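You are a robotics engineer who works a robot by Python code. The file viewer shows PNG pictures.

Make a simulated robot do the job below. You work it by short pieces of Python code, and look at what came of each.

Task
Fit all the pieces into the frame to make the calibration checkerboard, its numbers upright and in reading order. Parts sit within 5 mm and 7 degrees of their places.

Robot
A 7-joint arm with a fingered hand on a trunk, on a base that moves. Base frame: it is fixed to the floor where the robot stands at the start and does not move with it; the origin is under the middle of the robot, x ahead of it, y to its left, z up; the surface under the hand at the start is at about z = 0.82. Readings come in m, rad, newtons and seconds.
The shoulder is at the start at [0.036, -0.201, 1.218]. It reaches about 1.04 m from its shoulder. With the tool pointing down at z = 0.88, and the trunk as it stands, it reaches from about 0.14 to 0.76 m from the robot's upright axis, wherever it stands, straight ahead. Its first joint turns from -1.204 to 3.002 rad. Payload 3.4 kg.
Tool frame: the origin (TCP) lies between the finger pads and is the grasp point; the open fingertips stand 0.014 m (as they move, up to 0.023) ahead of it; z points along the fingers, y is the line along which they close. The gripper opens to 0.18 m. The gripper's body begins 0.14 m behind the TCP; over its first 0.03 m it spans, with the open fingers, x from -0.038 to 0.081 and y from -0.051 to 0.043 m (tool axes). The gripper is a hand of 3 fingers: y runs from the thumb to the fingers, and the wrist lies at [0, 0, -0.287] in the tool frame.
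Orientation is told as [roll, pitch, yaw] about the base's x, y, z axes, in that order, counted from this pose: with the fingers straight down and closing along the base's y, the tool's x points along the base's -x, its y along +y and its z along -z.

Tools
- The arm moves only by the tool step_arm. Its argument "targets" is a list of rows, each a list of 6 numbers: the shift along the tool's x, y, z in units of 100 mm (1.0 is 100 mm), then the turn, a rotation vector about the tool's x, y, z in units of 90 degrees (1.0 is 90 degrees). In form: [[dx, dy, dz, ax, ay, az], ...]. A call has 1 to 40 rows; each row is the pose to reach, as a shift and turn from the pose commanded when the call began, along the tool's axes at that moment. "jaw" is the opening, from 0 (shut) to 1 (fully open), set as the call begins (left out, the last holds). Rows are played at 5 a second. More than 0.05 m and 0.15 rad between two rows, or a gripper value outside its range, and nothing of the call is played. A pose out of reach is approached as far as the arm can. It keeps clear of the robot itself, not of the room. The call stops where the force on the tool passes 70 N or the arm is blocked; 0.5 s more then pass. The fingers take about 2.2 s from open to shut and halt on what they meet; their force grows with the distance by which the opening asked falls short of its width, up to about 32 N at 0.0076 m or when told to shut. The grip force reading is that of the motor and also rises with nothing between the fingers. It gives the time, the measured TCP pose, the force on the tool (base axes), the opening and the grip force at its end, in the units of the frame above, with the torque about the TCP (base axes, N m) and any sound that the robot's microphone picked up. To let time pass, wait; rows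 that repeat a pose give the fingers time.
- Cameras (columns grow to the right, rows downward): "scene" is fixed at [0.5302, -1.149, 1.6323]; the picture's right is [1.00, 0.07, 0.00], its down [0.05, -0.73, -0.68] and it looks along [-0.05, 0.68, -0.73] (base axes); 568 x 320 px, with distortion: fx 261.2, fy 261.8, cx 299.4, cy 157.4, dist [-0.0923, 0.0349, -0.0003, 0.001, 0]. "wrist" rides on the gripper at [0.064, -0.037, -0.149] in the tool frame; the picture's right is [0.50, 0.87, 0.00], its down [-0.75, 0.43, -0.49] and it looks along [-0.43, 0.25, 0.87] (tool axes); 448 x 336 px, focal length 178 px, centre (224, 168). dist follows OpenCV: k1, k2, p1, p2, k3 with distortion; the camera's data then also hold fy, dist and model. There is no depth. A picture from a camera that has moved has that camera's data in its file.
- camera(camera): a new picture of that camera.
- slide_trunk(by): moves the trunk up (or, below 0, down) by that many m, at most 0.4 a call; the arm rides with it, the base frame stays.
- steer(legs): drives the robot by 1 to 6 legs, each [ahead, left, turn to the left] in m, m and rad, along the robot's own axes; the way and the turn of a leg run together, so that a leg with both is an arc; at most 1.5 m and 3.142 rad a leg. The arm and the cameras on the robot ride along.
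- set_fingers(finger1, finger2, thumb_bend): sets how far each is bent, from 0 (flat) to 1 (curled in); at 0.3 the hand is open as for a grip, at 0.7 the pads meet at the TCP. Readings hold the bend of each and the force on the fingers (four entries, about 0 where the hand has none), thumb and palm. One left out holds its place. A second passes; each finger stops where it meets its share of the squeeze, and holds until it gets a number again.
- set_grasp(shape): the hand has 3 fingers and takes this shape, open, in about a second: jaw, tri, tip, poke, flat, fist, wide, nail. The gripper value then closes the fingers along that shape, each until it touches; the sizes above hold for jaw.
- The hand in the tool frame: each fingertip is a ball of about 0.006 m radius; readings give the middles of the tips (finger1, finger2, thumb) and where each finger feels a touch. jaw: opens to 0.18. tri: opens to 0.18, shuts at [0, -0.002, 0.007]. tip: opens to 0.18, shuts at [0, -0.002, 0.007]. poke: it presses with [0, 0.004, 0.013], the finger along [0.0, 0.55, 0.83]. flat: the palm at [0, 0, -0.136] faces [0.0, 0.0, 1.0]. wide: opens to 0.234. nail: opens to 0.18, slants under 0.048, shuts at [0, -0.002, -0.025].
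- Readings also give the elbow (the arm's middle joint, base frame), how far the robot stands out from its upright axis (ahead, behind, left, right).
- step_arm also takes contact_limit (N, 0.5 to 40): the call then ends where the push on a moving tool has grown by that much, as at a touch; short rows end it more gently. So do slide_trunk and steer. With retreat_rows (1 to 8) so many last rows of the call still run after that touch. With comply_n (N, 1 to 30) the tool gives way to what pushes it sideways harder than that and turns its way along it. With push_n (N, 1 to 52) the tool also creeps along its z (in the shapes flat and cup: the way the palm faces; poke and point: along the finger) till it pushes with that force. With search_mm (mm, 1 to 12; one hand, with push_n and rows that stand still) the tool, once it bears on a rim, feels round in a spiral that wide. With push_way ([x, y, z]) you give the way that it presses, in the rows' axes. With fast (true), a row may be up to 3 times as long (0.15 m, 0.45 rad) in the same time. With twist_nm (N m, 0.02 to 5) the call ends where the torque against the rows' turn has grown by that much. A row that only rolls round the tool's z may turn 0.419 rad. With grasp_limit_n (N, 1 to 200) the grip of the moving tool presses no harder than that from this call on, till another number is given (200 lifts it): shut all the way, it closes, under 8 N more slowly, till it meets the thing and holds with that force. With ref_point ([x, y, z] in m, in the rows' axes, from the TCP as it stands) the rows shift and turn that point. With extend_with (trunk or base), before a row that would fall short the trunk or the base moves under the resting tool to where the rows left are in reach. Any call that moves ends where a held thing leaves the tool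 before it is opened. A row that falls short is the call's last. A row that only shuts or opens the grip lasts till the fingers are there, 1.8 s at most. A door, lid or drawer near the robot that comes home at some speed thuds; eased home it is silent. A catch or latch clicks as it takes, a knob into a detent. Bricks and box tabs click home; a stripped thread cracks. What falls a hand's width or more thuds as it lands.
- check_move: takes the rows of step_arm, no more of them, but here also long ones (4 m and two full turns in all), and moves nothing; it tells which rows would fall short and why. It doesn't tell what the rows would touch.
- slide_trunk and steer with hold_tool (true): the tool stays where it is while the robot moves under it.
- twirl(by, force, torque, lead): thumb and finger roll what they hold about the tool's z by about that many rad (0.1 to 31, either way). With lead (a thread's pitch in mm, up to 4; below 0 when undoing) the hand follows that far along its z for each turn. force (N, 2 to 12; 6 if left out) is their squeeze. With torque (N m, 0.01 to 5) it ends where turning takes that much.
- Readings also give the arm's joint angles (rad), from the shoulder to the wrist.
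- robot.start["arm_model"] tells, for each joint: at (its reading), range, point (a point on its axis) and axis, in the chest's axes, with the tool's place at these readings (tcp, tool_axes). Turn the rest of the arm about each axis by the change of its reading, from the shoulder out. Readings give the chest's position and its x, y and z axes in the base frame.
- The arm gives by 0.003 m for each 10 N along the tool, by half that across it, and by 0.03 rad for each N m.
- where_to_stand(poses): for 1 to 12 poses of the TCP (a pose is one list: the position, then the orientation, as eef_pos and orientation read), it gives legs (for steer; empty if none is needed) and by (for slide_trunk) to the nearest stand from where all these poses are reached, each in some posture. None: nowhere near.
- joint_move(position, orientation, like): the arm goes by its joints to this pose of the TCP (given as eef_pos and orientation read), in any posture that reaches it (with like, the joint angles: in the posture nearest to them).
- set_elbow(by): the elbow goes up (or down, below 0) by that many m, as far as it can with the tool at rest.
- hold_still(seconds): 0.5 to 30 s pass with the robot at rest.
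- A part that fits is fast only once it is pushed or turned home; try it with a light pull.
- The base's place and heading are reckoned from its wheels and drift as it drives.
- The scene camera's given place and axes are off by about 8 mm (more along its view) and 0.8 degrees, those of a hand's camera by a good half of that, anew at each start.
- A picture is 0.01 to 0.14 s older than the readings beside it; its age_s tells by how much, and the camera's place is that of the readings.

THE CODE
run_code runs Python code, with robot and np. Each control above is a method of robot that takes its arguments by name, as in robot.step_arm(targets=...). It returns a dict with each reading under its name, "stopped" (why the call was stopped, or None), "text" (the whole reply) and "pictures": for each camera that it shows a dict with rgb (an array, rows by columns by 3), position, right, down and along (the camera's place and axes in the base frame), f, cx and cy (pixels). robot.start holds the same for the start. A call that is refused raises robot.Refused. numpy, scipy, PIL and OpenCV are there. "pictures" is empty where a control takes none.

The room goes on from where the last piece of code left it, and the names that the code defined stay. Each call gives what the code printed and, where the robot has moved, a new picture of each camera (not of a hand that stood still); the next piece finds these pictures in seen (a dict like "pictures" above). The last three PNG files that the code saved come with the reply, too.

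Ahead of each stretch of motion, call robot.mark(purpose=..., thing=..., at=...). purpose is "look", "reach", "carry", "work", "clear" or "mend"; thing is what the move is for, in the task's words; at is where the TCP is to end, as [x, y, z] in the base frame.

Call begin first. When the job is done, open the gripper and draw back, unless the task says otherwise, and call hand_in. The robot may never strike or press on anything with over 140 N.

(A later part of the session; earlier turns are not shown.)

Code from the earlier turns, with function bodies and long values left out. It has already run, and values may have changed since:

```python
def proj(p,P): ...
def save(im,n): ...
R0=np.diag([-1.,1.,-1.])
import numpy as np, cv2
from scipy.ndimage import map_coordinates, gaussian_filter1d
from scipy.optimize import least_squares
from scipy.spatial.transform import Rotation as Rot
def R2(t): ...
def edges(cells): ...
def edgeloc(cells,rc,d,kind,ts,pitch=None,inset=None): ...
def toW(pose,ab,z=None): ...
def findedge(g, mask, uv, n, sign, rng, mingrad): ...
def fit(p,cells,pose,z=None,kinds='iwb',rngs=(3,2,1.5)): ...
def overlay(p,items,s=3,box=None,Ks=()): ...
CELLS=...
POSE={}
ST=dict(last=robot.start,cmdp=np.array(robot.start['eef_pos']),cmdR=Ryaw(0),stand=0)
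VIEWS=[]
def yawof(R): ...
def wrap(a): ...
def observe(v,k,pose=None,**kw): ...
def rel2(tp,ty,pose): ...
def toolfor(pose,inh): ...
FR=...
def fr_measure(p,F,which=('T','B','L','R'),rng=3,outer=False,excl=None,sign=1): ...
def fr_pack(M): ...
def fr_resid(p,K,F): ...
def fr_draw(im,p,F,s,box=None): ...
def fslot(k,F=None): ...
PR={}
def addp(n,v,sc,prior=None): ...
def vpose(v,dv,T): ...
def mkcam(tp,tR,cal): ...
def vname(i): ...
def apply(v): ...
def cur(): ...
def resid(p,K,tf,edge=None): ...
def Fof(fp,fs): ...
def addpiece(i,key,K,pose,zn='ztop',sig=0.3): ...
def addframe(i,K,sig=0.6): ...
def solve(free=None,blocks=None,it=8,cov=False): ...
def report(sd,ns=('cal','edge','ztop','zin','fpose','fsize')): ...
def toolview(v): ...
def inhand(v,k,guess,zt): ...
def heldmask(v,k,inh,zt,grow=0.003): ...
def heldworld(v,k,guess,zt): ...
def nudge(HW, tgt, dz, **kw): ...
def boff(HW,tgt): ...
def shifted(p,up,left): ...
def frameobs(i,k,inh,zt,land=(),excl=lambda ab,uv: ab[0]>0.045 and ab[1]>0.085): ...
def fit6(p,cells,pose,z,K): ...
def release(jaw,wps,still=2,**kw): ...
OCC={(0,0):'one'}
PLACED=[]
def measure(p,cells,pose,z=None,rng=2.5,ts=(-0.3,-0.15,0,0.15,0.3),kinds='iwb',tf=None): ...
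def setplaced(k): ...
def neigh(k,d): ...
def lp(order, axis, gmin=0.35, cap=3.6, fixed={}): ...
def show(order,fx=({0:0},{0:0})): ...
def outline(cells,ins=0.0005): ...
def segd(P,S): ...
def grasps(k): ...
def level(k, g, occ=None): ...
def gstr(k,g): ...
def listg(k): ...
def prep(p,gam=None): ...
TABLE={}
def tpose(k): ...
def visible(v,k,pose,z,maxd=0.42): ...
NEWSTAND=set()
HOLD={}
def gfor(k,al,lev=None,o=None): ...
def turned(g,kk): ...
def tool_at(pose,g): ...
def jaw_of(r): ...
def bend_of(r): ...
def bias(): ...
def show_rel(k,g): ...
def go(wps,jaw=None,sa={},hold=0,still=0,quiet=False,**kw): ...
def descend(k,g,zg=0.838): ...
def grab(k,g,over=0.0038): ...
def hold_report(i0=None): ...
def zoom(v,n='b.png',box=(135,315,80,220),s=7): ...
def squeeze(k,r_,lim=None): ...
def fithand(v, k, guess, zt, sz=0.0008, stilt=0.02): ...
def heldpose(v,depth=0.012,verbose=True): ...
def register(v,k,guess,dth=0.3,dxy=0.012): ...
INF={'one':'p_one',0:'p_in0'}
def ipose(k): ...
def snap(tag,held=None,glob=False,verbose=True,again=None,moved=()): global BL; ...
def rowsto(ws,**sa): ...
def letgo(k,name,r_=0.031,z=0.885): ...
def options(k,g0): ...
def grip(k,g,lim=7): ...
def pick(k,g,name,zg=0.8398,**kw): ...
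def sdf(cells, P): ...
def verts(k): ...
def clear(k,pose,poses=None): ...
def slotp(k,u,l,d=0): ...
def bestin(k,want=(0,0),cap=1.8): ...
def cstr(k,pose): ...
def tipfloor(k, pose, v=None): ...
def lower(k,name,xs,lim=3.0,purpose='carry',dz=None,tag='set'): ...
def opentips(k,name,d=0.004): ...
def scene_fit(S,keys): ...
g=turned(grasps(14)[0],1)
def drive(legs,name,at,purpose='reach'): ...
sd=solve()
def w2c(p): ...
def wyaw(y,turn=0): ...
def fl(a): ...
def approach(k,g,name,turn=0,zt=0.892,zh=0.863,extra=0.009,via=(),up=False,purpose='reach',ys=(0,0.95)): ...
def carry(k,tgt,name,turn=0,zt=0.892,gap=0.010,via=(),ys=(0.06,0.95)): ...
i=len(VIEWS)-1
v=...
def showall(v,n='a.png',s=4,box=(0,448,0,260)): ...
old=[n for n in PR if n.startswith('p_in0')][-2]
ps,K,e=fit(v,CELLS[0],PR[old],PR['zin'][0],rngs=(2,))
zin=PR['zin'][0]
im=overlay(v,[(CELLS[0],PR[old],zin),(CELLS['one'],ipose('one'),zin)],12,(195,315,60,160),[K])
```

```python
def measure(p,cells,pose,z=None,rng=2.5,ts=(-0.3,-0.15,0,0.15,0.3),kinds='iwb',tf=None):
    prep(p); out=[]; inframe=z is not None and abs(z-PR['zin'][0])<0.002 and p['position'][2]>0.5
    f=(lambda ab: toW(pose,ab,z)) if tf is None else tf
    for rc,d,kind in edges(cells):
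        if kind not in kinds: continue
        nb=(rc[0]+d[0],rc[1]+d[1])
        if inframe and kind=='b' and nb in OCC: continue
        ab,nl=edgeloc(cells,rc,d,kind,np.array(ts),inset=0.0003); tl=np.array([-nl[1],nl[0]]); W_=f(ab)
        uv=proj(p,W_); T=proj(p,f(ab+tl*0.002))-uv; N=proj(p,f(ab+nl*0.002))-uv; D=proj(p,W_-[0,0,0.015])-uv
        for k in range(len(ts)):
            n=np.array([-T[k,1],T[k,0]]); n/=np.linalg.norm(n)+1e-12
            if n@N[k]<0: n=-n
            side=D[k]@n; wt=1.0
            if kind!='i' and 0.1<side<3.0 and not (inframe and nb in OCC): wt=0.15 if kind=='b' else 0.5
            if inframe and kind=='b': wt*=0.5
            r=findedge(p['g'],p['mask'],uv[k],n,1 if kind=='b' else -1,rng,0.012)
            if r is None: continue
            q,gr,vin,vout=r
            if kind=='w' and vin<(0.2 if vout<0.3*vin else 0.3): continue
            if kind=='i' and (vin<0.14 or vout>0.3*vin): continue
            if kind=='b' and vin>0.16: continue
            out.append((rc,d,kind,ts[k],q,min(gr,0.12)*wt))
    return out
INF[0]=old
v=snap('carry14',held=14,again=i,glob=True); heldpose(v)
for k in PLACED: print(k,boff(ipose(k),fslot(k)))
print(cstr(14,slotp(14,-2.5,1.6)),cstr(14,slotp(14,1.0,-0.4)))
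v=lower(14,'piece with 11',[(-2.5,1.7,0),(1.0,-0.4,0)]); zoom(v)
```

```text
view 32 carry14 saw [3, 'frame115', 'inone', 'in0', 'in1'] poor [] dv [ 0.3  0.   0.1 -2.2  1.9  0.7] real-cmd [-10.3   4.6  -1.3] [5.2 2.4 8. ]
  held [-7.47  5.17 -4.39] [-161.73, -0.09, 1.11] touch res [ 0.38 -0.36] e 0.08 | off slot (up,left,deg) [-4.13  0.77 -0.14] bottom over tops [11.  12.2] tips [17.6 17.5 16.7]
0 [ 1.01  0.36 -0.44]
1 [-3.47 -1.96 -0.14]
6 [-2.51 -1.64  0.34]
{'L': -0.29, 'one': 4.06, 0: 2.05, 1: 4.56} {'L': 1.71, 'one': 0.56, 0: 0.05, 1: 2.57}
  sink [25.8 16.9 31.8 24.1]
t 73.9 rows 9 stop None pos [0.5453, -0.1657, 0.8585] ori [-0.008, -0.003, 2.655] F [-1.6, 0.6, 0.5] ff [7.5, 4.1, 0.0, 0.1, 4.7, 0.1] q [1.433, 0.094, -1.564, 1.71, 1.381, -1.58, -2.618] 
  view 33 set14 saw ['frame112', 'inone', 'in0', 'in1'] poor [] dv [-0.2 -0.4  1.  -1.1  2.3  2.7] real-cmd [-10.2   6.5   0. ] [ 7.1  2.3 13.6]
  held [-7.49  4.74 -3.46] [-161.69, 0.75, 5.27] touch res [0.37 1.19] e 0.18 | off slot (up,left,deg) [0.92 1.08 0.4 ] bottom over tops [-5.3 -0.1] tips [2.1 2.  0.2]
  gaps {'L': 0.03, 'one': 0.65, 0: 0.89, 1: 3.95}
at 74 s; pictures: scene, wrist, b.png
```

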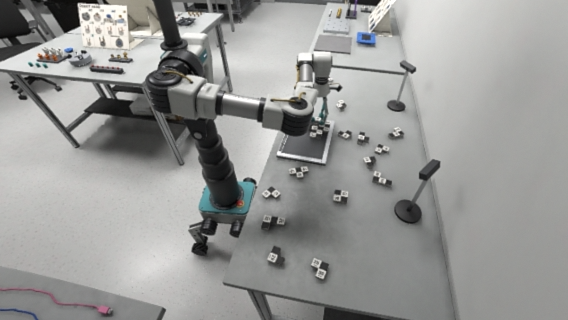

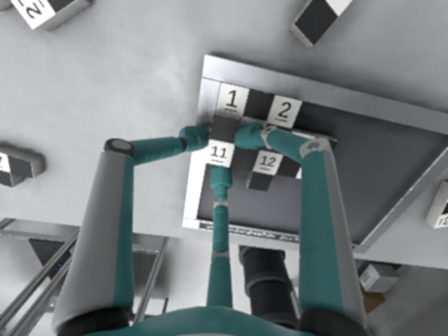

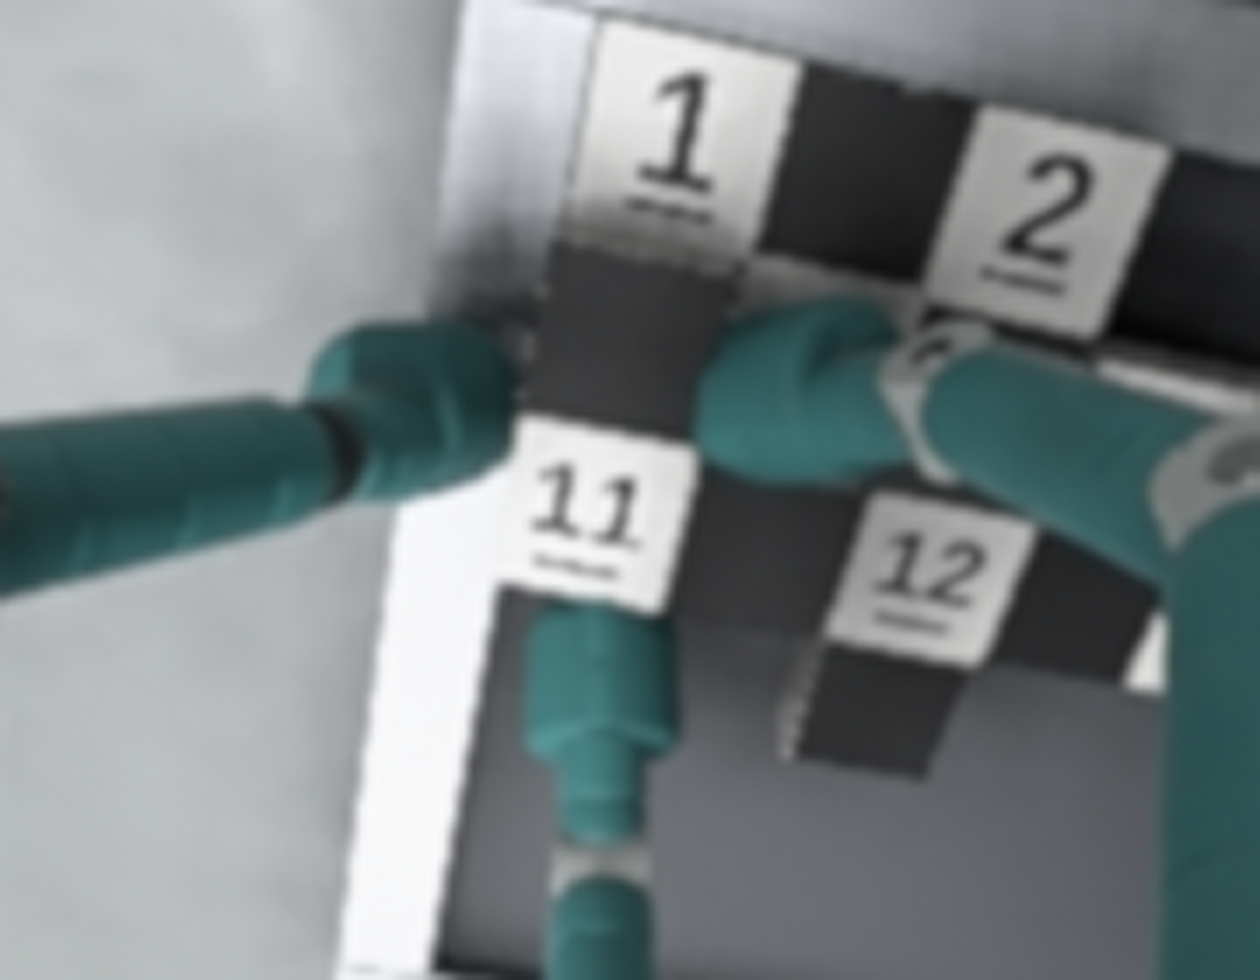

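```python
for j in (31,32,33): print(VIEWS[j]['read']['fingertips'],VIEWS[j]['read']['touch'],VIEWS[j]['read']['finger forces'],VIEWS[j]['read']['moment'])
def heldover(v,n='a.png',x=None,s=10,box=(170,290,90,200)):
    k=HOLD['k']; x=HOLD['x'] if x is None else x; u=toolview(v); u['mask']=v['mask0']; R=Rot.from_euler('zyx',[x[2],x[4],x[5]]).as_matrix(); t=np.r_[x[:2],x[3]]; tf=lambda ab:t+np.c_[ab,np.zeros(len(ab))]@R.T
    M=measure(u,CELLS[k],None,None,1.5,ts=(-0.36,-0.24,-0.12,0,0.12,0.24,0.36),tf=tf); im=overlay(v,[],s)
    for a,b_,*_ in outline(CELLS[k]):
        uv=((proj(u,tf(np.array([a,b_])))+0.5)*s).astype(int); cv2.line(im,tuple(map(int,uv[0])),tuple(map(int,uv[1])),(255,0,0),1,cv2.LINE_AA)
    for m in M: cv2.circle(im,tuple(int(q) for q in (m[4]+0.5)*s),3,(255,255,0) if m[5]>0.05 else (0,128,255),-1)
    save(im[box[2]*s:box[3]*s,box[0]*s:box[1]*s],n)
heldover(v)
print(robot.hold_still(seconds=0.5)['text']) if False else None
```

```text
[[0.0179, 0.0103, 0.0064], [-0.0176, 0.0102, 0.0065], [0.0006, -0.0176, 0.0073]] [[0.0142, 0.0077, 0.0067], [-0.0129, 0.0091, 0.0068], [0.001, -0.014, 0.0073]] [7.3, 6.5, 0.1, 0.0, 6.8, 0.1] [0.01, -0.01, -0.01]
[[0.0179, 0.0103, 0.0064], [-0.0176, 0.0102, 0.0065], [0.0006, -0.0176, 0.0073]] [[0.0145, 0.0094, 0.0067], [-0.013, 0.0093, 0.0075], [0.0008, -0.0136, 0.0075]] [7.5, 5.4, 0.0, 0.0, 5.8, 0.1] [0.02, 0.02, 0.01]
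[[0.0179, 0.0103, 0.0064], [-0.0176, 0.0102, 0.0065], [-0.0001, -0.0184, 0.0083]] [[0.0154, 0.008, 0.0085], [-0.013, 0.0089, 0.0067], [0.0015, -0.0156, 0.0081]] [7.5, 4.1, 0.0, 0.1, 4.7, 0.1] [0.02, 0.01, 0.01]
at 74 s; pictures: a.png
```

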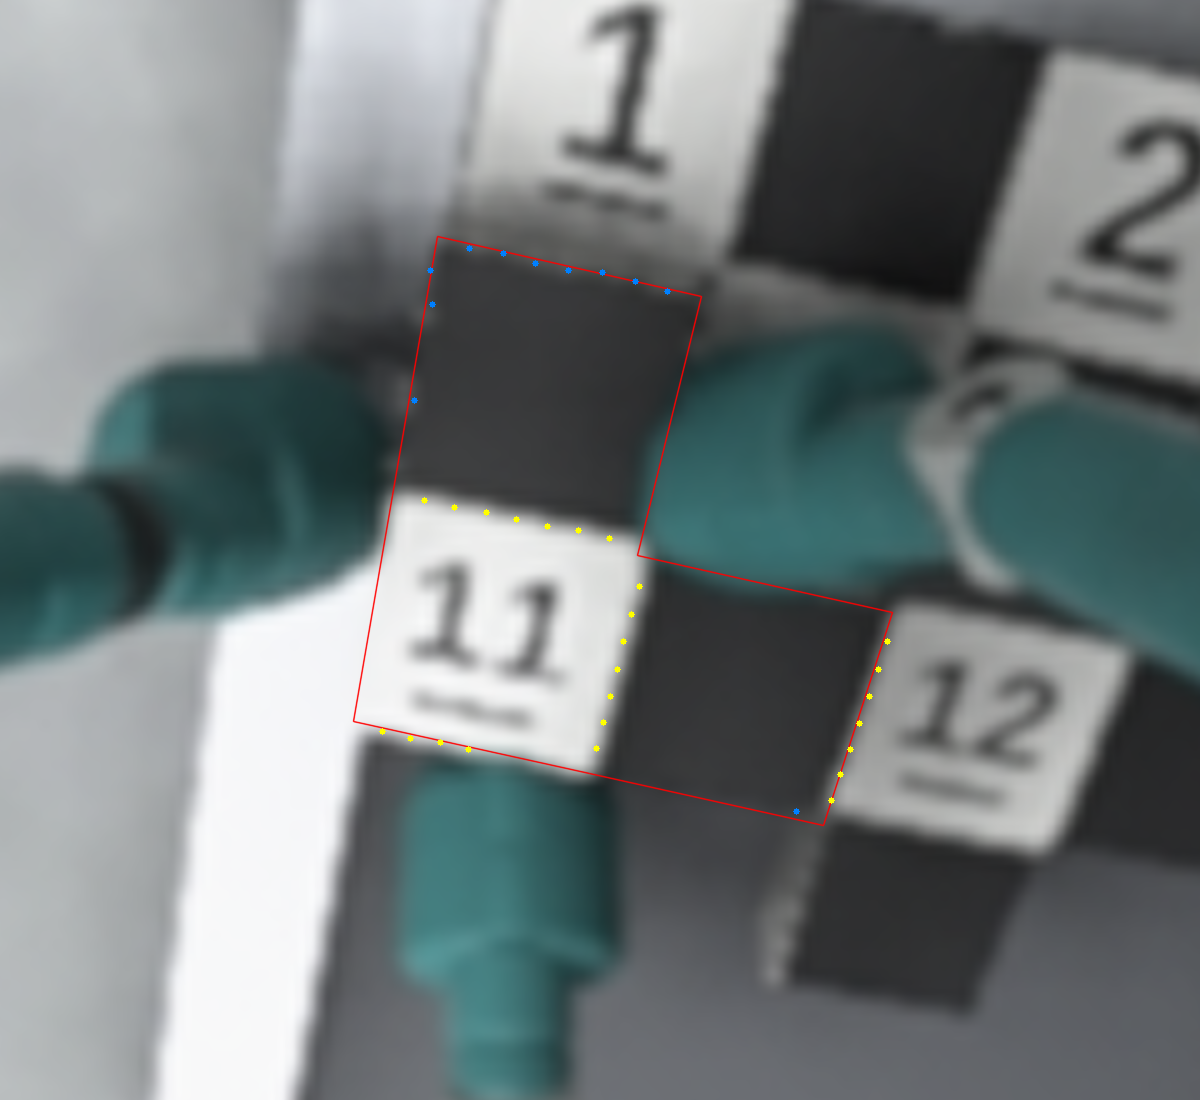

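```python
def tf6(x):
    R=Rot.from_euler('zyx',[x[2],x[4],x[5]]).as_matrix(); t=np.r_[x[:2],x[3]]
    return lambda ab:t+np.c_[ab,np.zeros(len(ab))]@R.T
def samp(u,P,key='g'):
    uv=proj(u,P); ij=np.clip(np.round(uv).astype(int),0,[447,335])
    return map_coordinates(u[key],uv[:,::-1].T,order=3,prefilter=False,mode='nearest'),u['mask0'][ij[:,1],ij[:,0]]
def settemplate(v,x):
    k=HOLD['k']; a=np.arange(-0.05,0.05,0.0006); A=np.array([[p,q] for p in a for q in a]); A=A[sdf(CELLS[k],A)<-0.0022]
    I,m=samp(toolview(v),tf6(x)(A)); HOLD['tpl']=(A[~m],I[~m]); HOLD['xref']=x.copy()
def track(v,x0):
    A,I=HOLD['tpl']; u=toolview(v); ok=~samp(u,tf6(x0)(A))[1]; A,I=A[ok],I[ok]; a,b=(A/0.025).T
    B=np.stack([I,I*a,I*b,I*a*a,I*a*b,I*b*b,np.ones(len(I))],1); Q=np.linalg.qr(B)[0]; xr=HOLD['xref']
    k=HOLD['k']; S=outline(CELLS[k])
    def f(x):
        J=samp(u,tf6(x)(A))[0]; r=(J-Q@(Q.T@J))/(np.std(J)+1e-6)
        return np.r_[r/0.35,(x[3]-xr[3])/0.0006,(x[4:]-xr[4:])/0.015,(x[2]-x0[2])/0.1]
    s=least_squares(f,x0,x_scale=[1e-3,1e-3,0.03,1e-3,0.03,0.03],diff_step=None,jac=lambda x:np.stack([(f(x+d)-f(x-d))/(2*np.abs(d).sum()) for d in np.diag([5e-5,5e-5,2e-3,5e-5,2e-3,2e-3])],1))
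    return s.x,float(np.sqrt(np.mean(s.fun[:-4]**2))*0.35)
def heldpose(v,depth=0.012,verbose=True):
    k=HOLD['k']
    if 'tpl' not in HOLD: x,tr,e=fithand(v,k,HOLD['inh'],HOLD['zt']); settemplate(v,x)
    else: x,e=track(v,HOLD['x']); tr=''
    HOLD['x']=x; HOLD['inh']=x[:3].copy()
    Rt=v['R']@R0.T; R=Rt@Rot.from_euler('zyx',[x[2],x[4],x[5]]).as_matrix(); top=v['P']+Rt@np.r_[x[:2],x[3]]; c=top-R[:,2]*depth
    cs=np.array([s[0] for s in outline(CELLS[k])]); zb=top[2]+(np.c_[cs,np.full(len(cs),-0.015)]@R.T)[:,2]
    HW=np.r_[c[:2],np.arctan2(R[1,0]-R[0,1],R[0,0]+R[1,1])]; tips=v['P'][2]-v['tips'][:,2]-0.0078
    HOLD.update(HW=HW,zb=zb.min(),zbmax=zb.max(),ztip=tips)
    if verbose: print('  held',np.round(x[[0,1,3]]*1000,2),np.round(np.degrees(x[[2,4,5]]),2).tolist(),tr,'e',round(e,2),'| off slot (up,left,deg)',boff(HW,fslot(k)),'bottom over tops',np.round((np.array([zb.min(),zb.max()])-PR['zin'][0])*1000,1),'tips',np.round((tips-PR['zin'][0])*1000,1))
    return HW
HOLD['inh']=np.array([-0.00753,0.00556,np.radians(-162.05)]); HOLD.pop('tpl',None)
for j in (31,32,33): heldpose(VIEWS[j])
print(cstr(14,HOLD['HW'])); heldover(v)
```

```text
held [-7.53  5.52 -4.33] [-162.01, -0.44, -0.15] [0.19 0.23] e 0.08 | off slot (up,left,deg) [ 284.16 -529.67 -167.45] bottom over tops [-24.  -23.6] tips [-18.7 -18.8 -19.6]
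  held [-7.6   5.18 -3.95] [-161.98, 0.16, 0.58]  e 0.06 | off slot (up,left,deg) [-3.93  0.8  -0.39] bottom over tops [11.8 12.2] tips [16.8 16.7 15.9]
  held [-7.47  4.72 -3.86] [-162.01, 0.67, 1.03]  e 0.08 | off slot (up,left,deg) [1.16 1.95 0.04] bottom over tops [-3.8 -3. ] tips [ 1.3  1.2 -0.6]
{'L': -0.67, 'one': 0.41, 0: 0.83, 1: 4.95}
at 74 s; pictures: a.png
```

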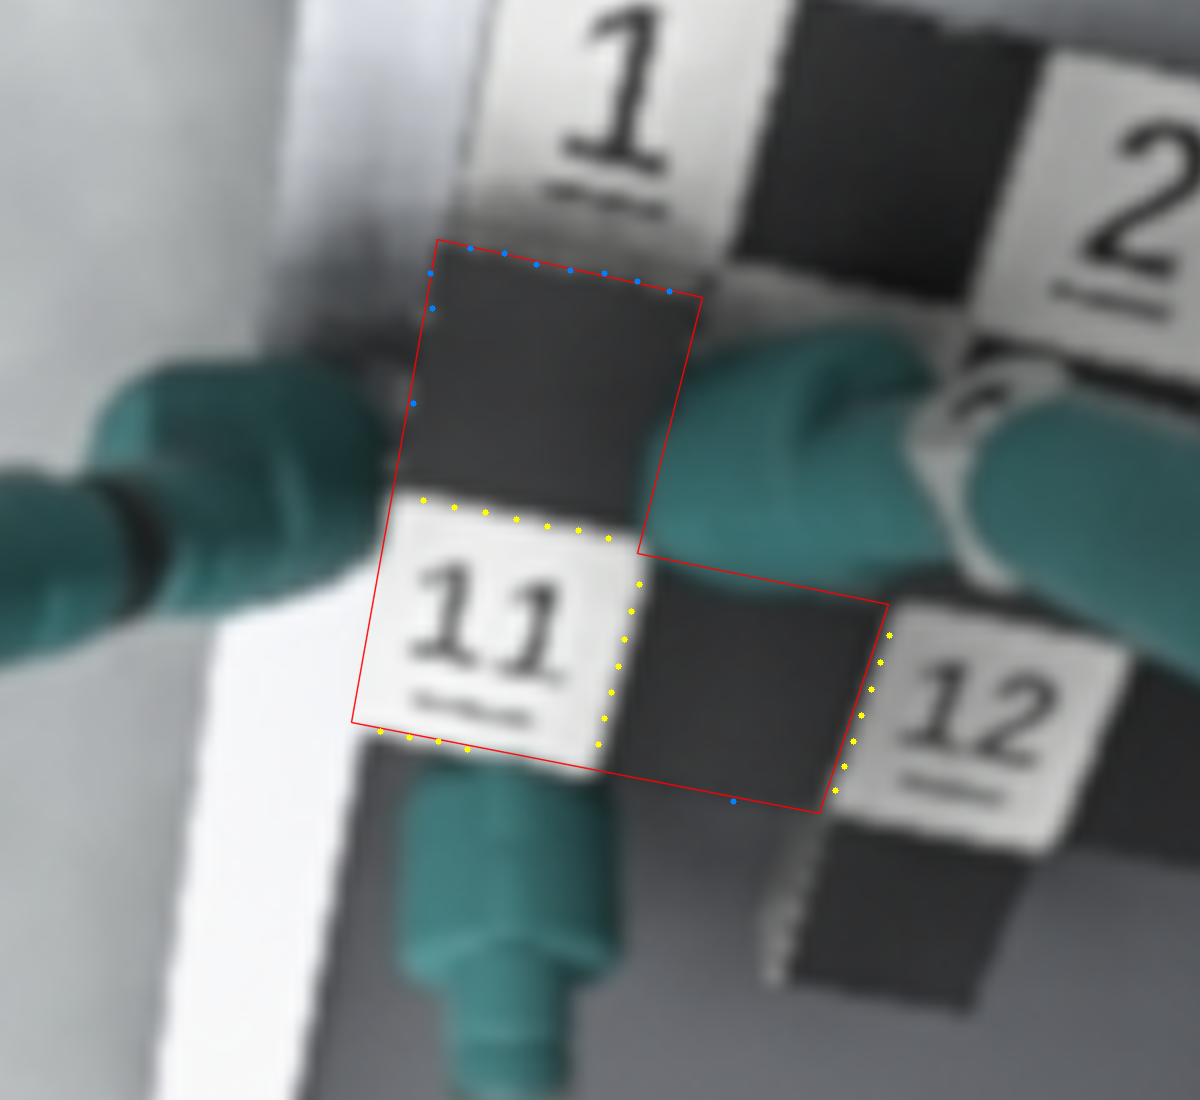

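```python
def slide(k,name,x,dz=0,n=2,lim=None,purpose='carry'):
    w=nudge(HOLD['HW'],slotp(k,*x),dz); robot.mark(purpose=purpose,thing=name,at=fl(w[:3]))
    r=go([w],nmin=n,vmax=0.0035,sa=dict(contact_limit=lim) if lim else {})
    v=snap('slide%s'%k,held=k); heldpose(v); print('  gaps',cstr(k,HOLD['HW'])); return v
_snap=snap
def snap(tag,held=None,glob=False,verbose=True,again=None,moved=()):
    keep=HOLD.get('inh') if 'tpl' in HOLD else None
    v=_snap(tag,held,glob,verbose,again,moved)
    if keep is not None: HOLD['inh']=keep
    return v
v=slide(14,'piece with 11',(1.0,-0.45,0),0.0002); zoom(v)
```

```text
t 74.8 rows 2 stop None pos [0.5446, -0.17, 0.8587] ori [-0.006, -0.004, 2.657] F [-0.8, 1.3, 2.6] ff [10.3, 5.8, 0.0, 0.0, 6.8, 0.1] q [1.433, 0.101, -1.564, 1.719, 1.381, -1.58, -2.618] 
  view 34 slide14 saw ['frame113', 'inone', 'in0', 'in1'] poor [] dv [ 0.5  0.6 -0.1 -0.6  2.1  2.1] real-cmd [-10.2   6.2  -0.6] [ 6.5  3.5 15.8]
  held [-7.49  4.68 -3.7 ] [-161.3, 0.47, 0.9]  e 0.06 | off slot (up,left,deg) [ 1.03 -0.62  0.84] bottom over tops [-4.1 -3.4] tips [0.8 0.7 0.1]
  gaps {'L': 1.51, 'one': 0.53, 0: -0.09, 1: 2.07}
at 75 s; pictures: scene, wrist, b.png
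```

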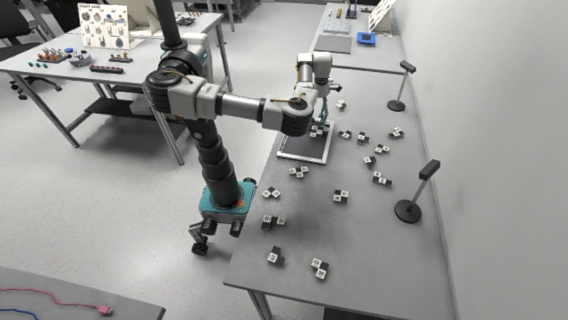

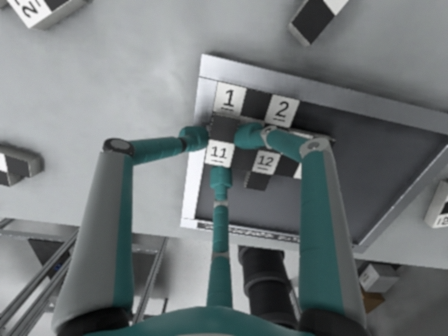

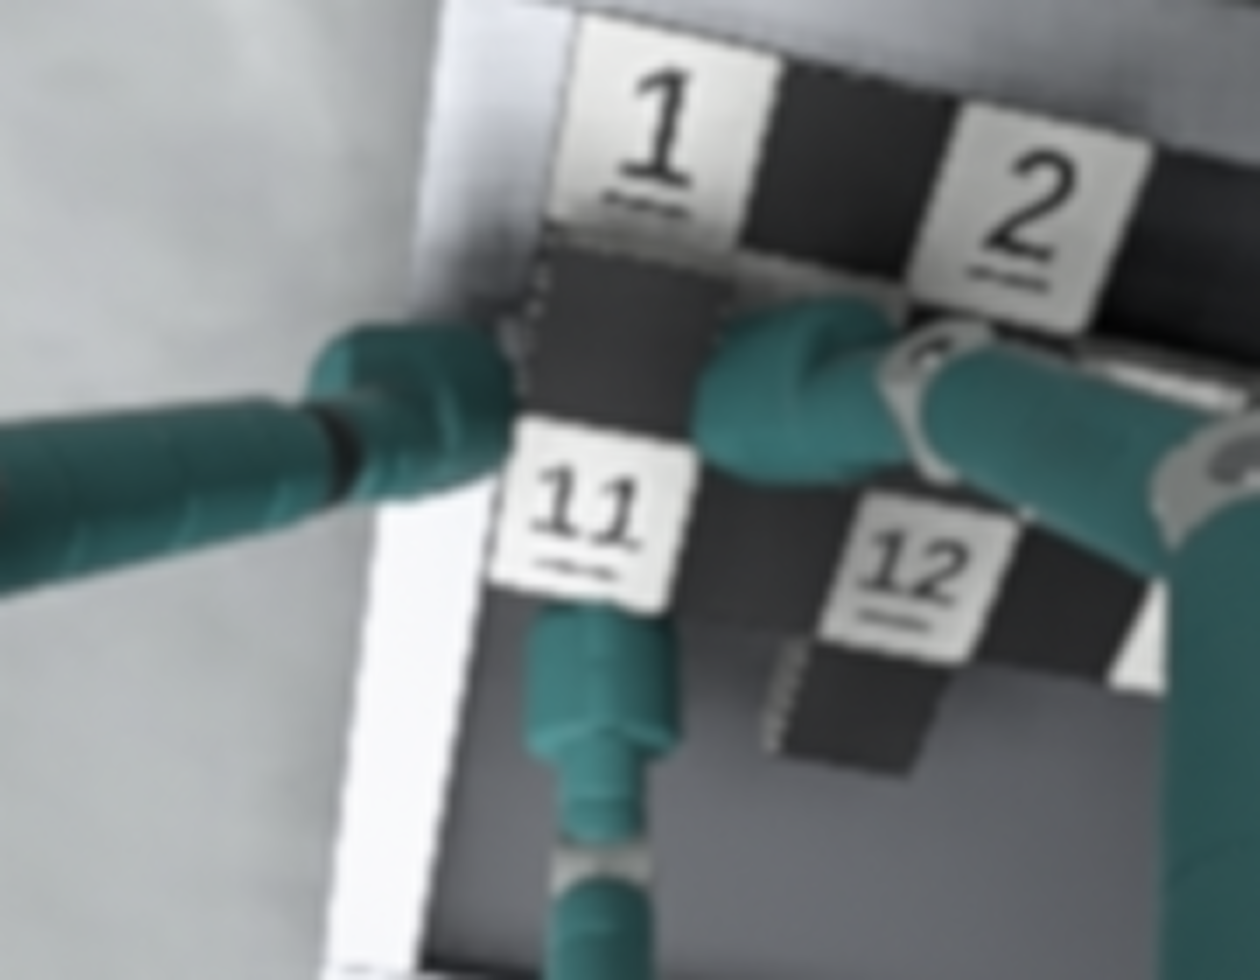

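```python
c=ST['cmdp']; r=go([(c[0],c[1],c[2]+0.0013,0)],nmin=1)
v=snap('lift14',held=14); heldpose(v); print(cstr(14,HOLD['HW']))
if clear(14,HOLD['HW'])['L']>0.001: v=opentips(14,'piece with 11',0.003)
zoom(v)
```

```text
t 75.1 rows 1 stop None pos [0.5446, -0.17, 0.8588] ori [-0.005, -0.003, 2.657] F [-1.6, 1.3, 2.3] ff [9.5, 6.1, 0.0, 0.0, 6.9, 0.1] q [1.433, 0.101, -1.564, 1.717, 1.381, -1.58, -2.618] 
  view 35 lift14 saw ['frame116', 'inone', 'in0', 'in1'] poor [] dv [ 0.5  0.5 -0.2 -0.   2.3  2. ] real-cmd [-10.2   6.1  -2. ] [ 6.3  3.7 15.6]
  held [-7.46  4.72 -3.74] [-161.23, 0.38, 0.73]  e 0.06 | off slot (up,left,deg) [ 1.   -0.73  0.89] bottom over tops [-4.1 -3.6] tips [0.7 0.6 0. ]
{'L': 1.59, 'one': 0.56, 0: -0.2, 1: 1.95}
t 76.3 opened [20.7 20.3 18.3] [24.9 25.4 22.5] [0.0, 0.0, 0.0, 0.0, 0.0, 0.0] None 
  view 36 after14 saw ['frame117', 'inone', 'in0', 'in1', 'in14'] poor [] dv [ 0.6 -0.8 -0.3 -1.2  2.3  1.8] real-cmd [-9.2  6.2 -0.4] [ 7.5  3.1 14.5]
   now 14 [ 0.74 -0.55  0.64]
  before [ 1.   -0.73  0.89] after [ 0.74 -0.55  0.64] {'L': 1.53, 'one': 0.83, 0: -0.02, 1: 2.17}
at 76 s; pictures: scene, wrist, b.png
```

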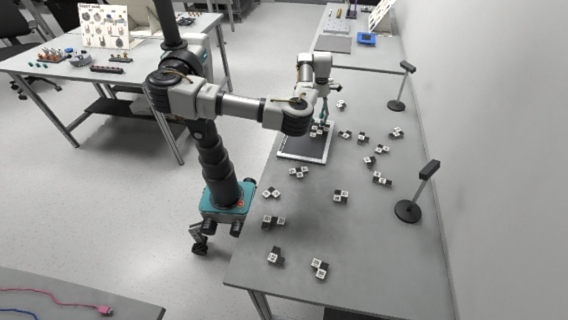

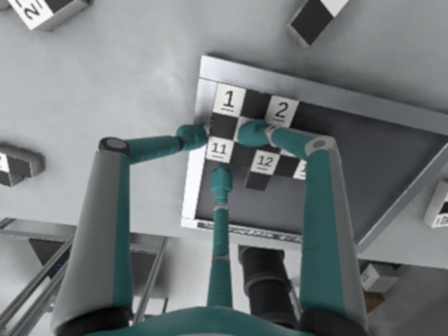

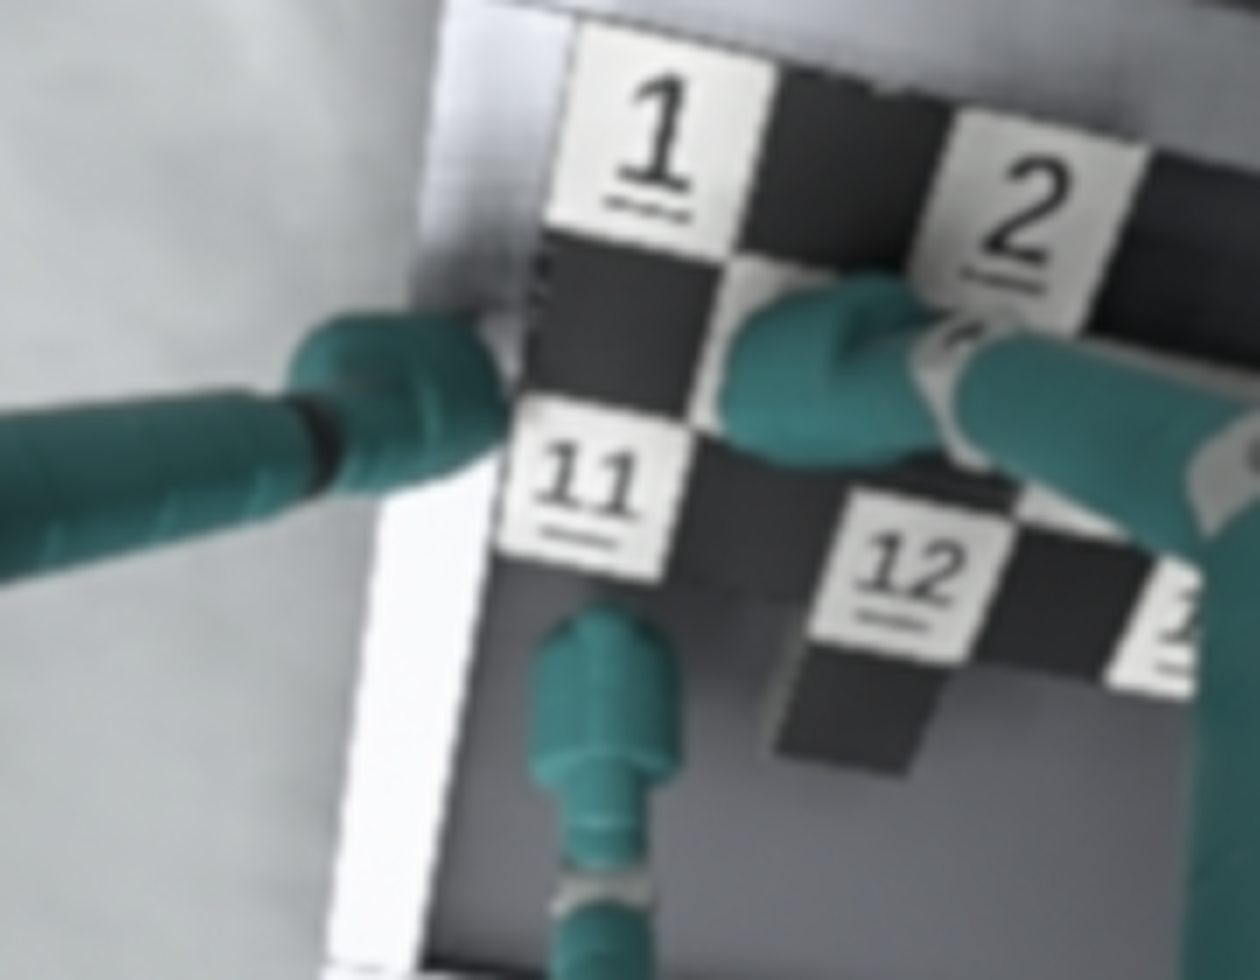

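```python
listg(12); options(12,grasps(12)[0]); print(np.degrees(yawof(ST['cmdR'])),ST['last']['joint angles'])
listg(9); listg(19)
```

```text
12 al 105 o [  3. -15.] r [21.6 19.6 20.8] ob [15.  5. 15.] cd 21 m -4 q 3.1 lev [0, 2, 1]
12 al 0 o [  6. -11.] r [19.2 20.  24.8] ob [ 5. 30.  0.] cd 12 m -1 q 4.7 lev [2, 1, 0]
12 al 90 o [ -1. -18.] r [20.4 19.6 24.4] ob [30.  5.  0.] cd 13 m -6 q 5.2 lev [0, 2, 1]
12 al 60 o [ 6. 22.] r [19.2 26.4 20. ] ob [30.  0. 30.] cd 12 m -12 q 9.6 lev [2, 2, 1]
 kk -1 pick yaw -124 place yaw -24 turn1 84 turn2 100
 kk 0 pick yaw -4 place yaw 96 turn1 -156 turn2 100
 kk 1 pick yaw 116 place yaw -144 turn1 -36 turn2 100
152.05271740225078 [1.435, 0.101, -1.562, 1.717, 1.382, -1.581, -2.618]
9 al 30 o [1. 0.] r [24.4 19.6 19.6] ob [0. 5. 5.] cd 20 m 10 q 0.5 lev [1, 0, 0]
9 al 15 o [-12.  -6.] r [11.6 32.8 37.2] ob [15.  5. 15.] cd 8 m 7 q 13.0 lev [1, 0, 1]
9 al 45 o [-12.   6.] r [11.6 37.2 32.8] ob [15. 15.  5.] cd 8 m 7 q 13.0 lev [1, 0, 0]
19 al 105 o [ 6. -6.] r [20.  20.8 20. ] ob [15.  5. 15.] cd 20 m 6 q 1.6 lev [1, 0, 0]
19 al 90 o [ 1. -8.] r [20.  19.6 24.4] ob [30.  5.  0.] cd 12 m 4 q 3.7 lev [1, 0, 0]
19 al 0 o [ 8. -1.] r [19.6 20.  24.4] ob [ 5. 30.  0.] cd 12 m 4 q 3.7 lev [0, 0, 1]
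at 76 s; pictures: none, as the robot has not moved
```

```python
def tipfloor(k,pose,v=None,mar=0.0013):
    v=VIEWS[-1] if v is None else v; HW=HOLD['HW']; zin=PR['zin'][0]; out=[HOLD['zb']-(zin-0.015)-0.0003]
    for j in range(3):
        w=(v['P']+v['R']@v['tips'][j])[:2]; u=(w-v['P'][:2]); u/=np.linalg.norm(u); lev=zin-0.015
        for ext,rad in ((0,0.0075),(0.004,0.009)):
            q=pose[:2]+R2(pose[2]-HW[2])@(w+u*ext-HW[:2]); L=R2(FR['pose'][2]).T@(q-FR['pose'][:2])
            if min(FR['H']/2-abs(L[0]),FR['W']/2-abs(L[1]))<rad-0.001: lev=max(lev,FR['z']+0.0003)
            for o in ['one']+PLACED:
                po=ipose(o)
                if sdf(CELLS[o],((q-po[:2])@R2(po[2]))[None])[0]<rad: lev=zin
        out.append(HOLD['ztip'][j]-lev-mar)
    return min(out),np.round(np.array(out)*1000,1)
NEWSTAND.clear()
g=turned(grasps(12)[0],0); v=pick(12,g,'piece with 3 and 8',zg=0.8403,up=True); zoom(v)
```

```text
t 81.9 rows 26 stop None pos [0.7844, -0.4987, 0.861] ori [0.006, -0.002, -0.079] F [0.1, 0.3, 0.1] ff [0.1, 0.0, 0.1, 0.0, 0.0, 0.0] q [1.417, 0.396, -1.372, 1.094, 1.347, -1.581, -0.819] 
  view 37 hover12 saw [9, 12] poor [] dv [ 0.2 -0.1 -0.4 -0.2 -0.3  0.8] real-cmd [-3.9  7.4 -2.7] [ 6.3 -3.2 12.4]
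  tool off grasp pose mm [ 2.5 -0.9] deg -0.2 z 0.8608
t 83.0 rows 3 stop None pos [0.7808, -0.4955, 0.8416] ori [0.006, -0.002, -0.079] F [0.2, 0.3, 0.0] ff [0.1, 0.0, 0.0, 0.0, 0.0, 0.0] q [1.388, 0.393, -1.377, 1.091, 1.33, -1.553, -0.817] 
  view 38 down12 saw [9, 12] poor [] dv [ 0.3 -0.5 -0.8 -0.2 -0.7 -0.6] real-cmd [-4.   8.5 -3.1] [ 5.4 -4.3  9.3]
  tool off grasp pose mm [-0.2  1.2] deg -0.2 z 0.8398
t 84.8 grip 7.1 [5.0, 6.1, 0.1, 0.0, 5.5, 0.0] open 0.0301 tips [[0.0162, 0.0095, 0.0055], [-0.017, 0.0099, 0.0067], [0.0001, -0.0187, 0.0066]] touch [[0.0129, 0.0093, 0.0056], [-0.0144, 0.0083, 0.0066], [-0.0012, -0.0149, 0.0064]] r [18.8 19.7 18.7] F [-0.3, 0.0, -0.8]
  view 39 grip12 saw [9] poor [] dv [ 0.5 -0.5 -0.8 -0.  -0.6 -0.2] real-cmd [-4.2  8.8 -3. ] [ 5.5 -4.2  9.6]
  in hand [16.37 -0.46] -105.96 e 0.155 | 6dof [16.06 -0.59 -4.35] [-106.45   -1.11   -0.34] 0.049 zt -4.9 n 46 moved [ 0.9  1.6 -1.2]
  held [16.15 -0.53 -4.52] [-106.42, -1.12, -0.3] [-0.09 -0.24] e 0.05 | off slot (up,left,deg) [ 264.55 -177.16 -101.19] bottom over tops [-24.2 -22.4] tips [-17.2 -18.4 -18.3]
at 85 s; pictures: scene, wrist, b.png
```

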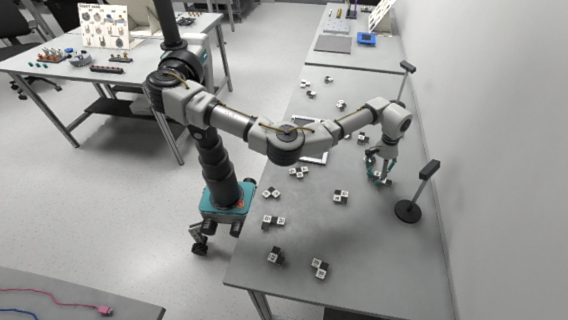

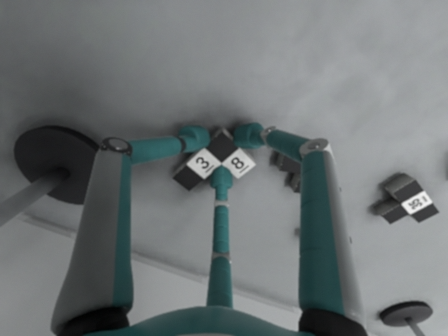

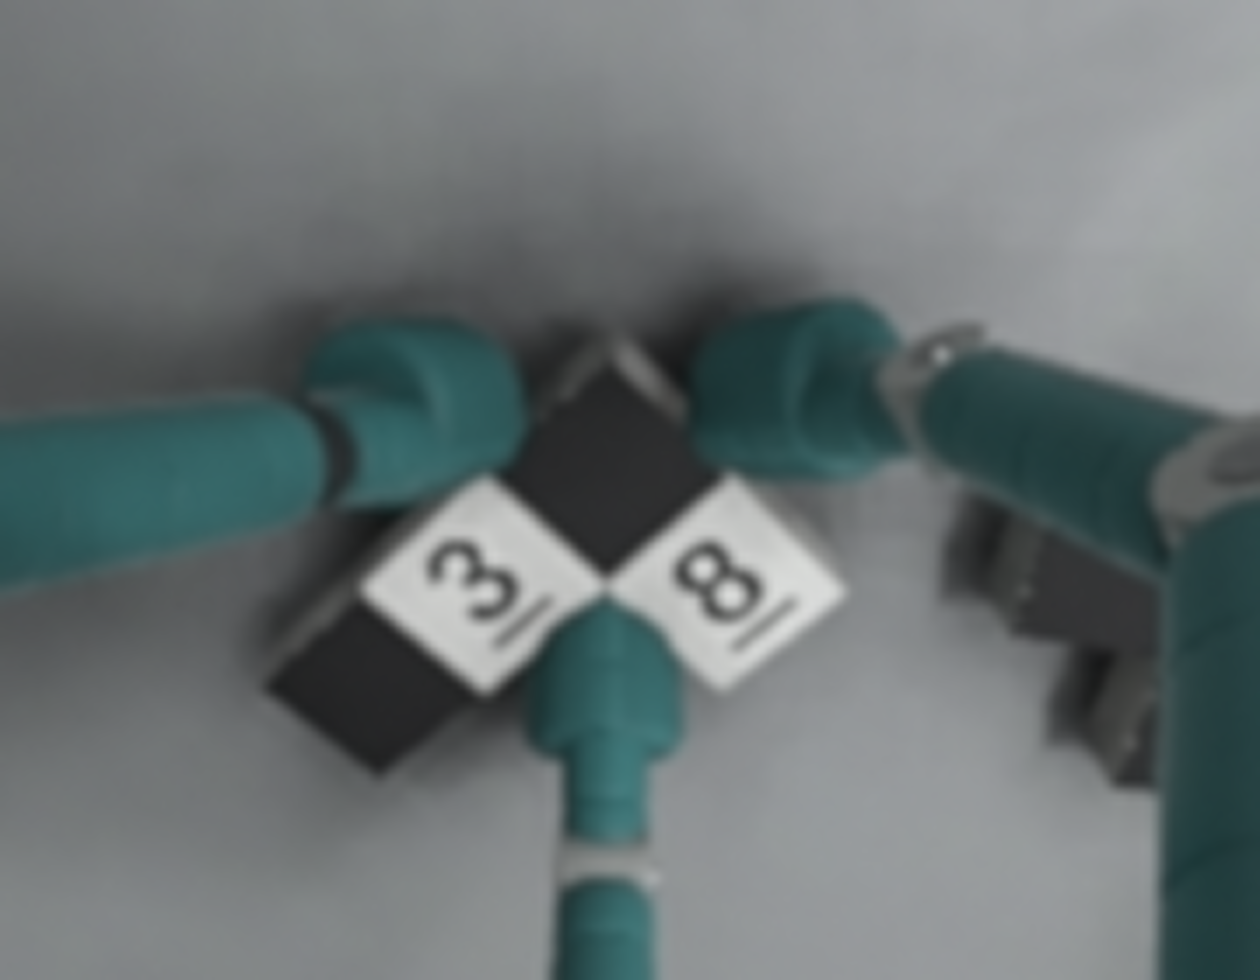

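```python
x=bestin(12,(-1,-2)); v=carry(12,slotp(12,*x),'piece with 3 and 8'); zoom(v); print(v['read']['touch'],v['read']['fingertips'])
```

```text
best way in [-0.96 -2.46  0.  ] {'T': 2.28, 0: 3.59, 6: 1.8}
t 88.9 rows 18 stop None pos [0.5653, -0.298, 0.8764] ori [0.0, -0.005, 1.692] F [0.3, -0.3, -1.3] ff [5.2, 6.6, 0.0, 0.0, 5.1, 0.1] q [1.398, 0.401, -1.475, 1.915, 1.377, -1.644, -1.77] 
  view 40 carry12 saw [9, 10, 15, 'frame97', 'inone', 'in0', 'in14'] poor [] dv [ 0.4  0.2 -0.2  1.3  2.9  0.7] real-cmd [-7.1  6.2 -0.4] [ 6.9  3.4 14.7]
  held [16.76 -0.36 -4.93] [-107.02, -0.72, -1.38]  e 0.14 | off slot (up,left,deg) [-2.24 -2.46 -0.31] bottom over tops [11.5 14.1] tips [19.2 18.  19.3]
  gaps {'T': 3.34, 0: 3.69, 6: 1.12}
[[0.0133, 0.009, 0.0062], [-0.0153, 0.0079, 0.0072], [-0.0007, -0.0152, 0.0076]] [[0.0162, 0.0095, 0.0055], [-0.017, 0.0099, 0.0067], [0.0, -0.0189, 0.0054]]
at 89 s; pictures: scene, wrist, b.png
```

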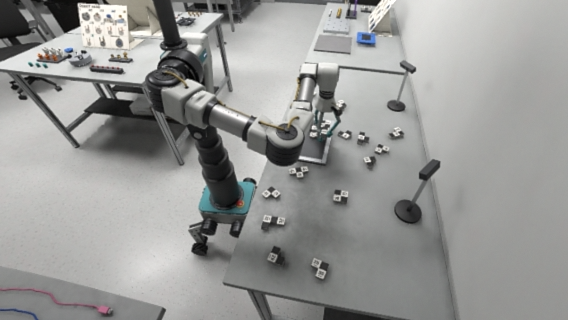

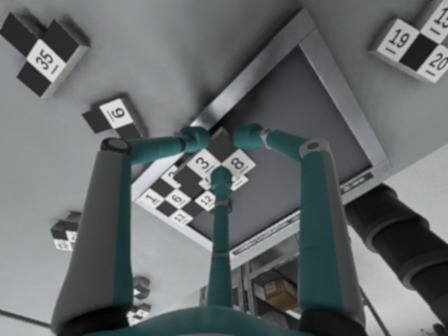

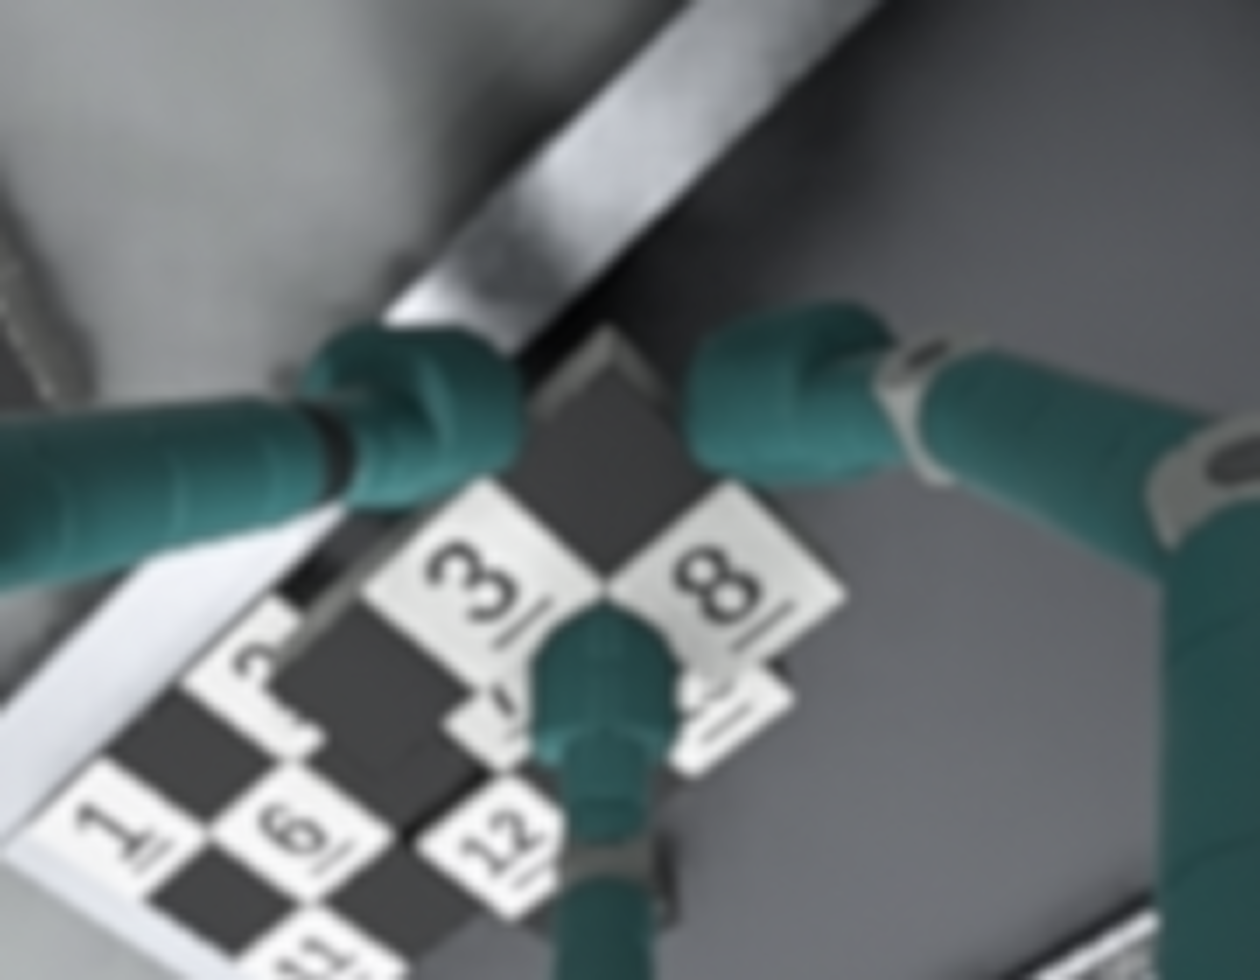

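```python
def lower(k,name,xs,lim=3.0,purpose='carry',dz=None,tag='set',hold=1):
    HW=HOLD['HW']
    if dz is None: dz=min(tipfloor(k,slotp(k,*x))[0] for x in xs); print('  sink',tipfloor(k,slotp(k,*xs[-1]))[1])
    over=HOLD['zb']-PR['zin'][0]; ws=[]
    if over>0.005: ws.append(nudge(HW,slotp(k,*xs[0]),-(over-0.003))[:3])
    ws+=[nudge(HW,slotp(k,*x),-dz) for x in xs]; ws=[w[:3] for w in ws[:-1]]+[ws[-1]]
    robot.mark(purpose=purpose,thing=name,at=fl(ws[-1][:3]))
    r=go(ws,vmax=0.004,blend=0.0015,nmin=2,sa=dict(contact_limit=lim),yawspan=(0,0.35))
    v=snap(tag+str(k),held=k); heldpose(v); print('  gaps',cstr(k,HOLD['HW'])); return v
def okay(k,wall=0.0009):
    c=clear(k,HOLD['HW']); return ST['last']['stopped'] is None and HOLD['zbmax']<PR['zin'][0]-0.0015 and all(c[w]>wall for w in 'TBLR' if w in c)
v=lower(12,'piece with 3 and 8',[(-0.9,-2.5,0)])
if okay(12): v=opentips(12,'piece with 3 and 8',0.003)
zoom(v)
```

```text
sink [26.2 32.9 16.7 26.3]
t 91.2 rows 7 stop None pos [0.5663, -0.2987, 0.8596] ori [0.0, -0.006, 1.691] F [-0.8, 0.1, 2.1] ff [5.4, 9.8, 0.1, 0.0, 5.5, 0.1] q [1.374, 0.401, -1.492, 1.902, 1.347, -1.621, -1.78] 
  view 41 set12 saw [9, 10, 15, 'frame101', 'inone', 'in0', 'in6', 'in14'] poor [] dv [-0.   0.1 -0.1  1.3  2.6  1.2] real-cmd [-7.7  6.  -1.3] [8.6 3.3 8.6]
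  held [17.02 -0.86 -5.04] [-107.92, 0.04, -0.51]  e 0.15 | off slot (up,left,deg) [-1.06 -2.54 -1.25] bottom over tops [-5.4 -4.5] tips [ 1.6 -0.4  0.5]
  gaps {'T': 1.44, 0: 3.73, 6: 1.24}
t 92.6 opened [18.8 20.4 19.3] [21.2 26.2 25.2] [0.1, 3.7, 0.0, 0.1, 0.0, 0.1] [None, [-0.0205, 0.0129, 0.0153], None] 
  view 42 after12 saw [9, 10, 15, 'frame94', 'inone', 'in0', 'in6', 'in14', 'in12'] poor [] dv [ 0.3 -0.3  0.2  1.3  3.  -0.1] real-cmd [-7.3  6.7 -0.8] [10.3  3.7  8.3]
   now 12 [-2.73 -3.52 -3.21]
  before [-1.06 -2.54 -1.25] after [-2.73 -3.52 -3.21] {'T': 1.66, 0: 4.57, 6: 0.48}
at 93 s; pictures: scene, wrist, b.png
```

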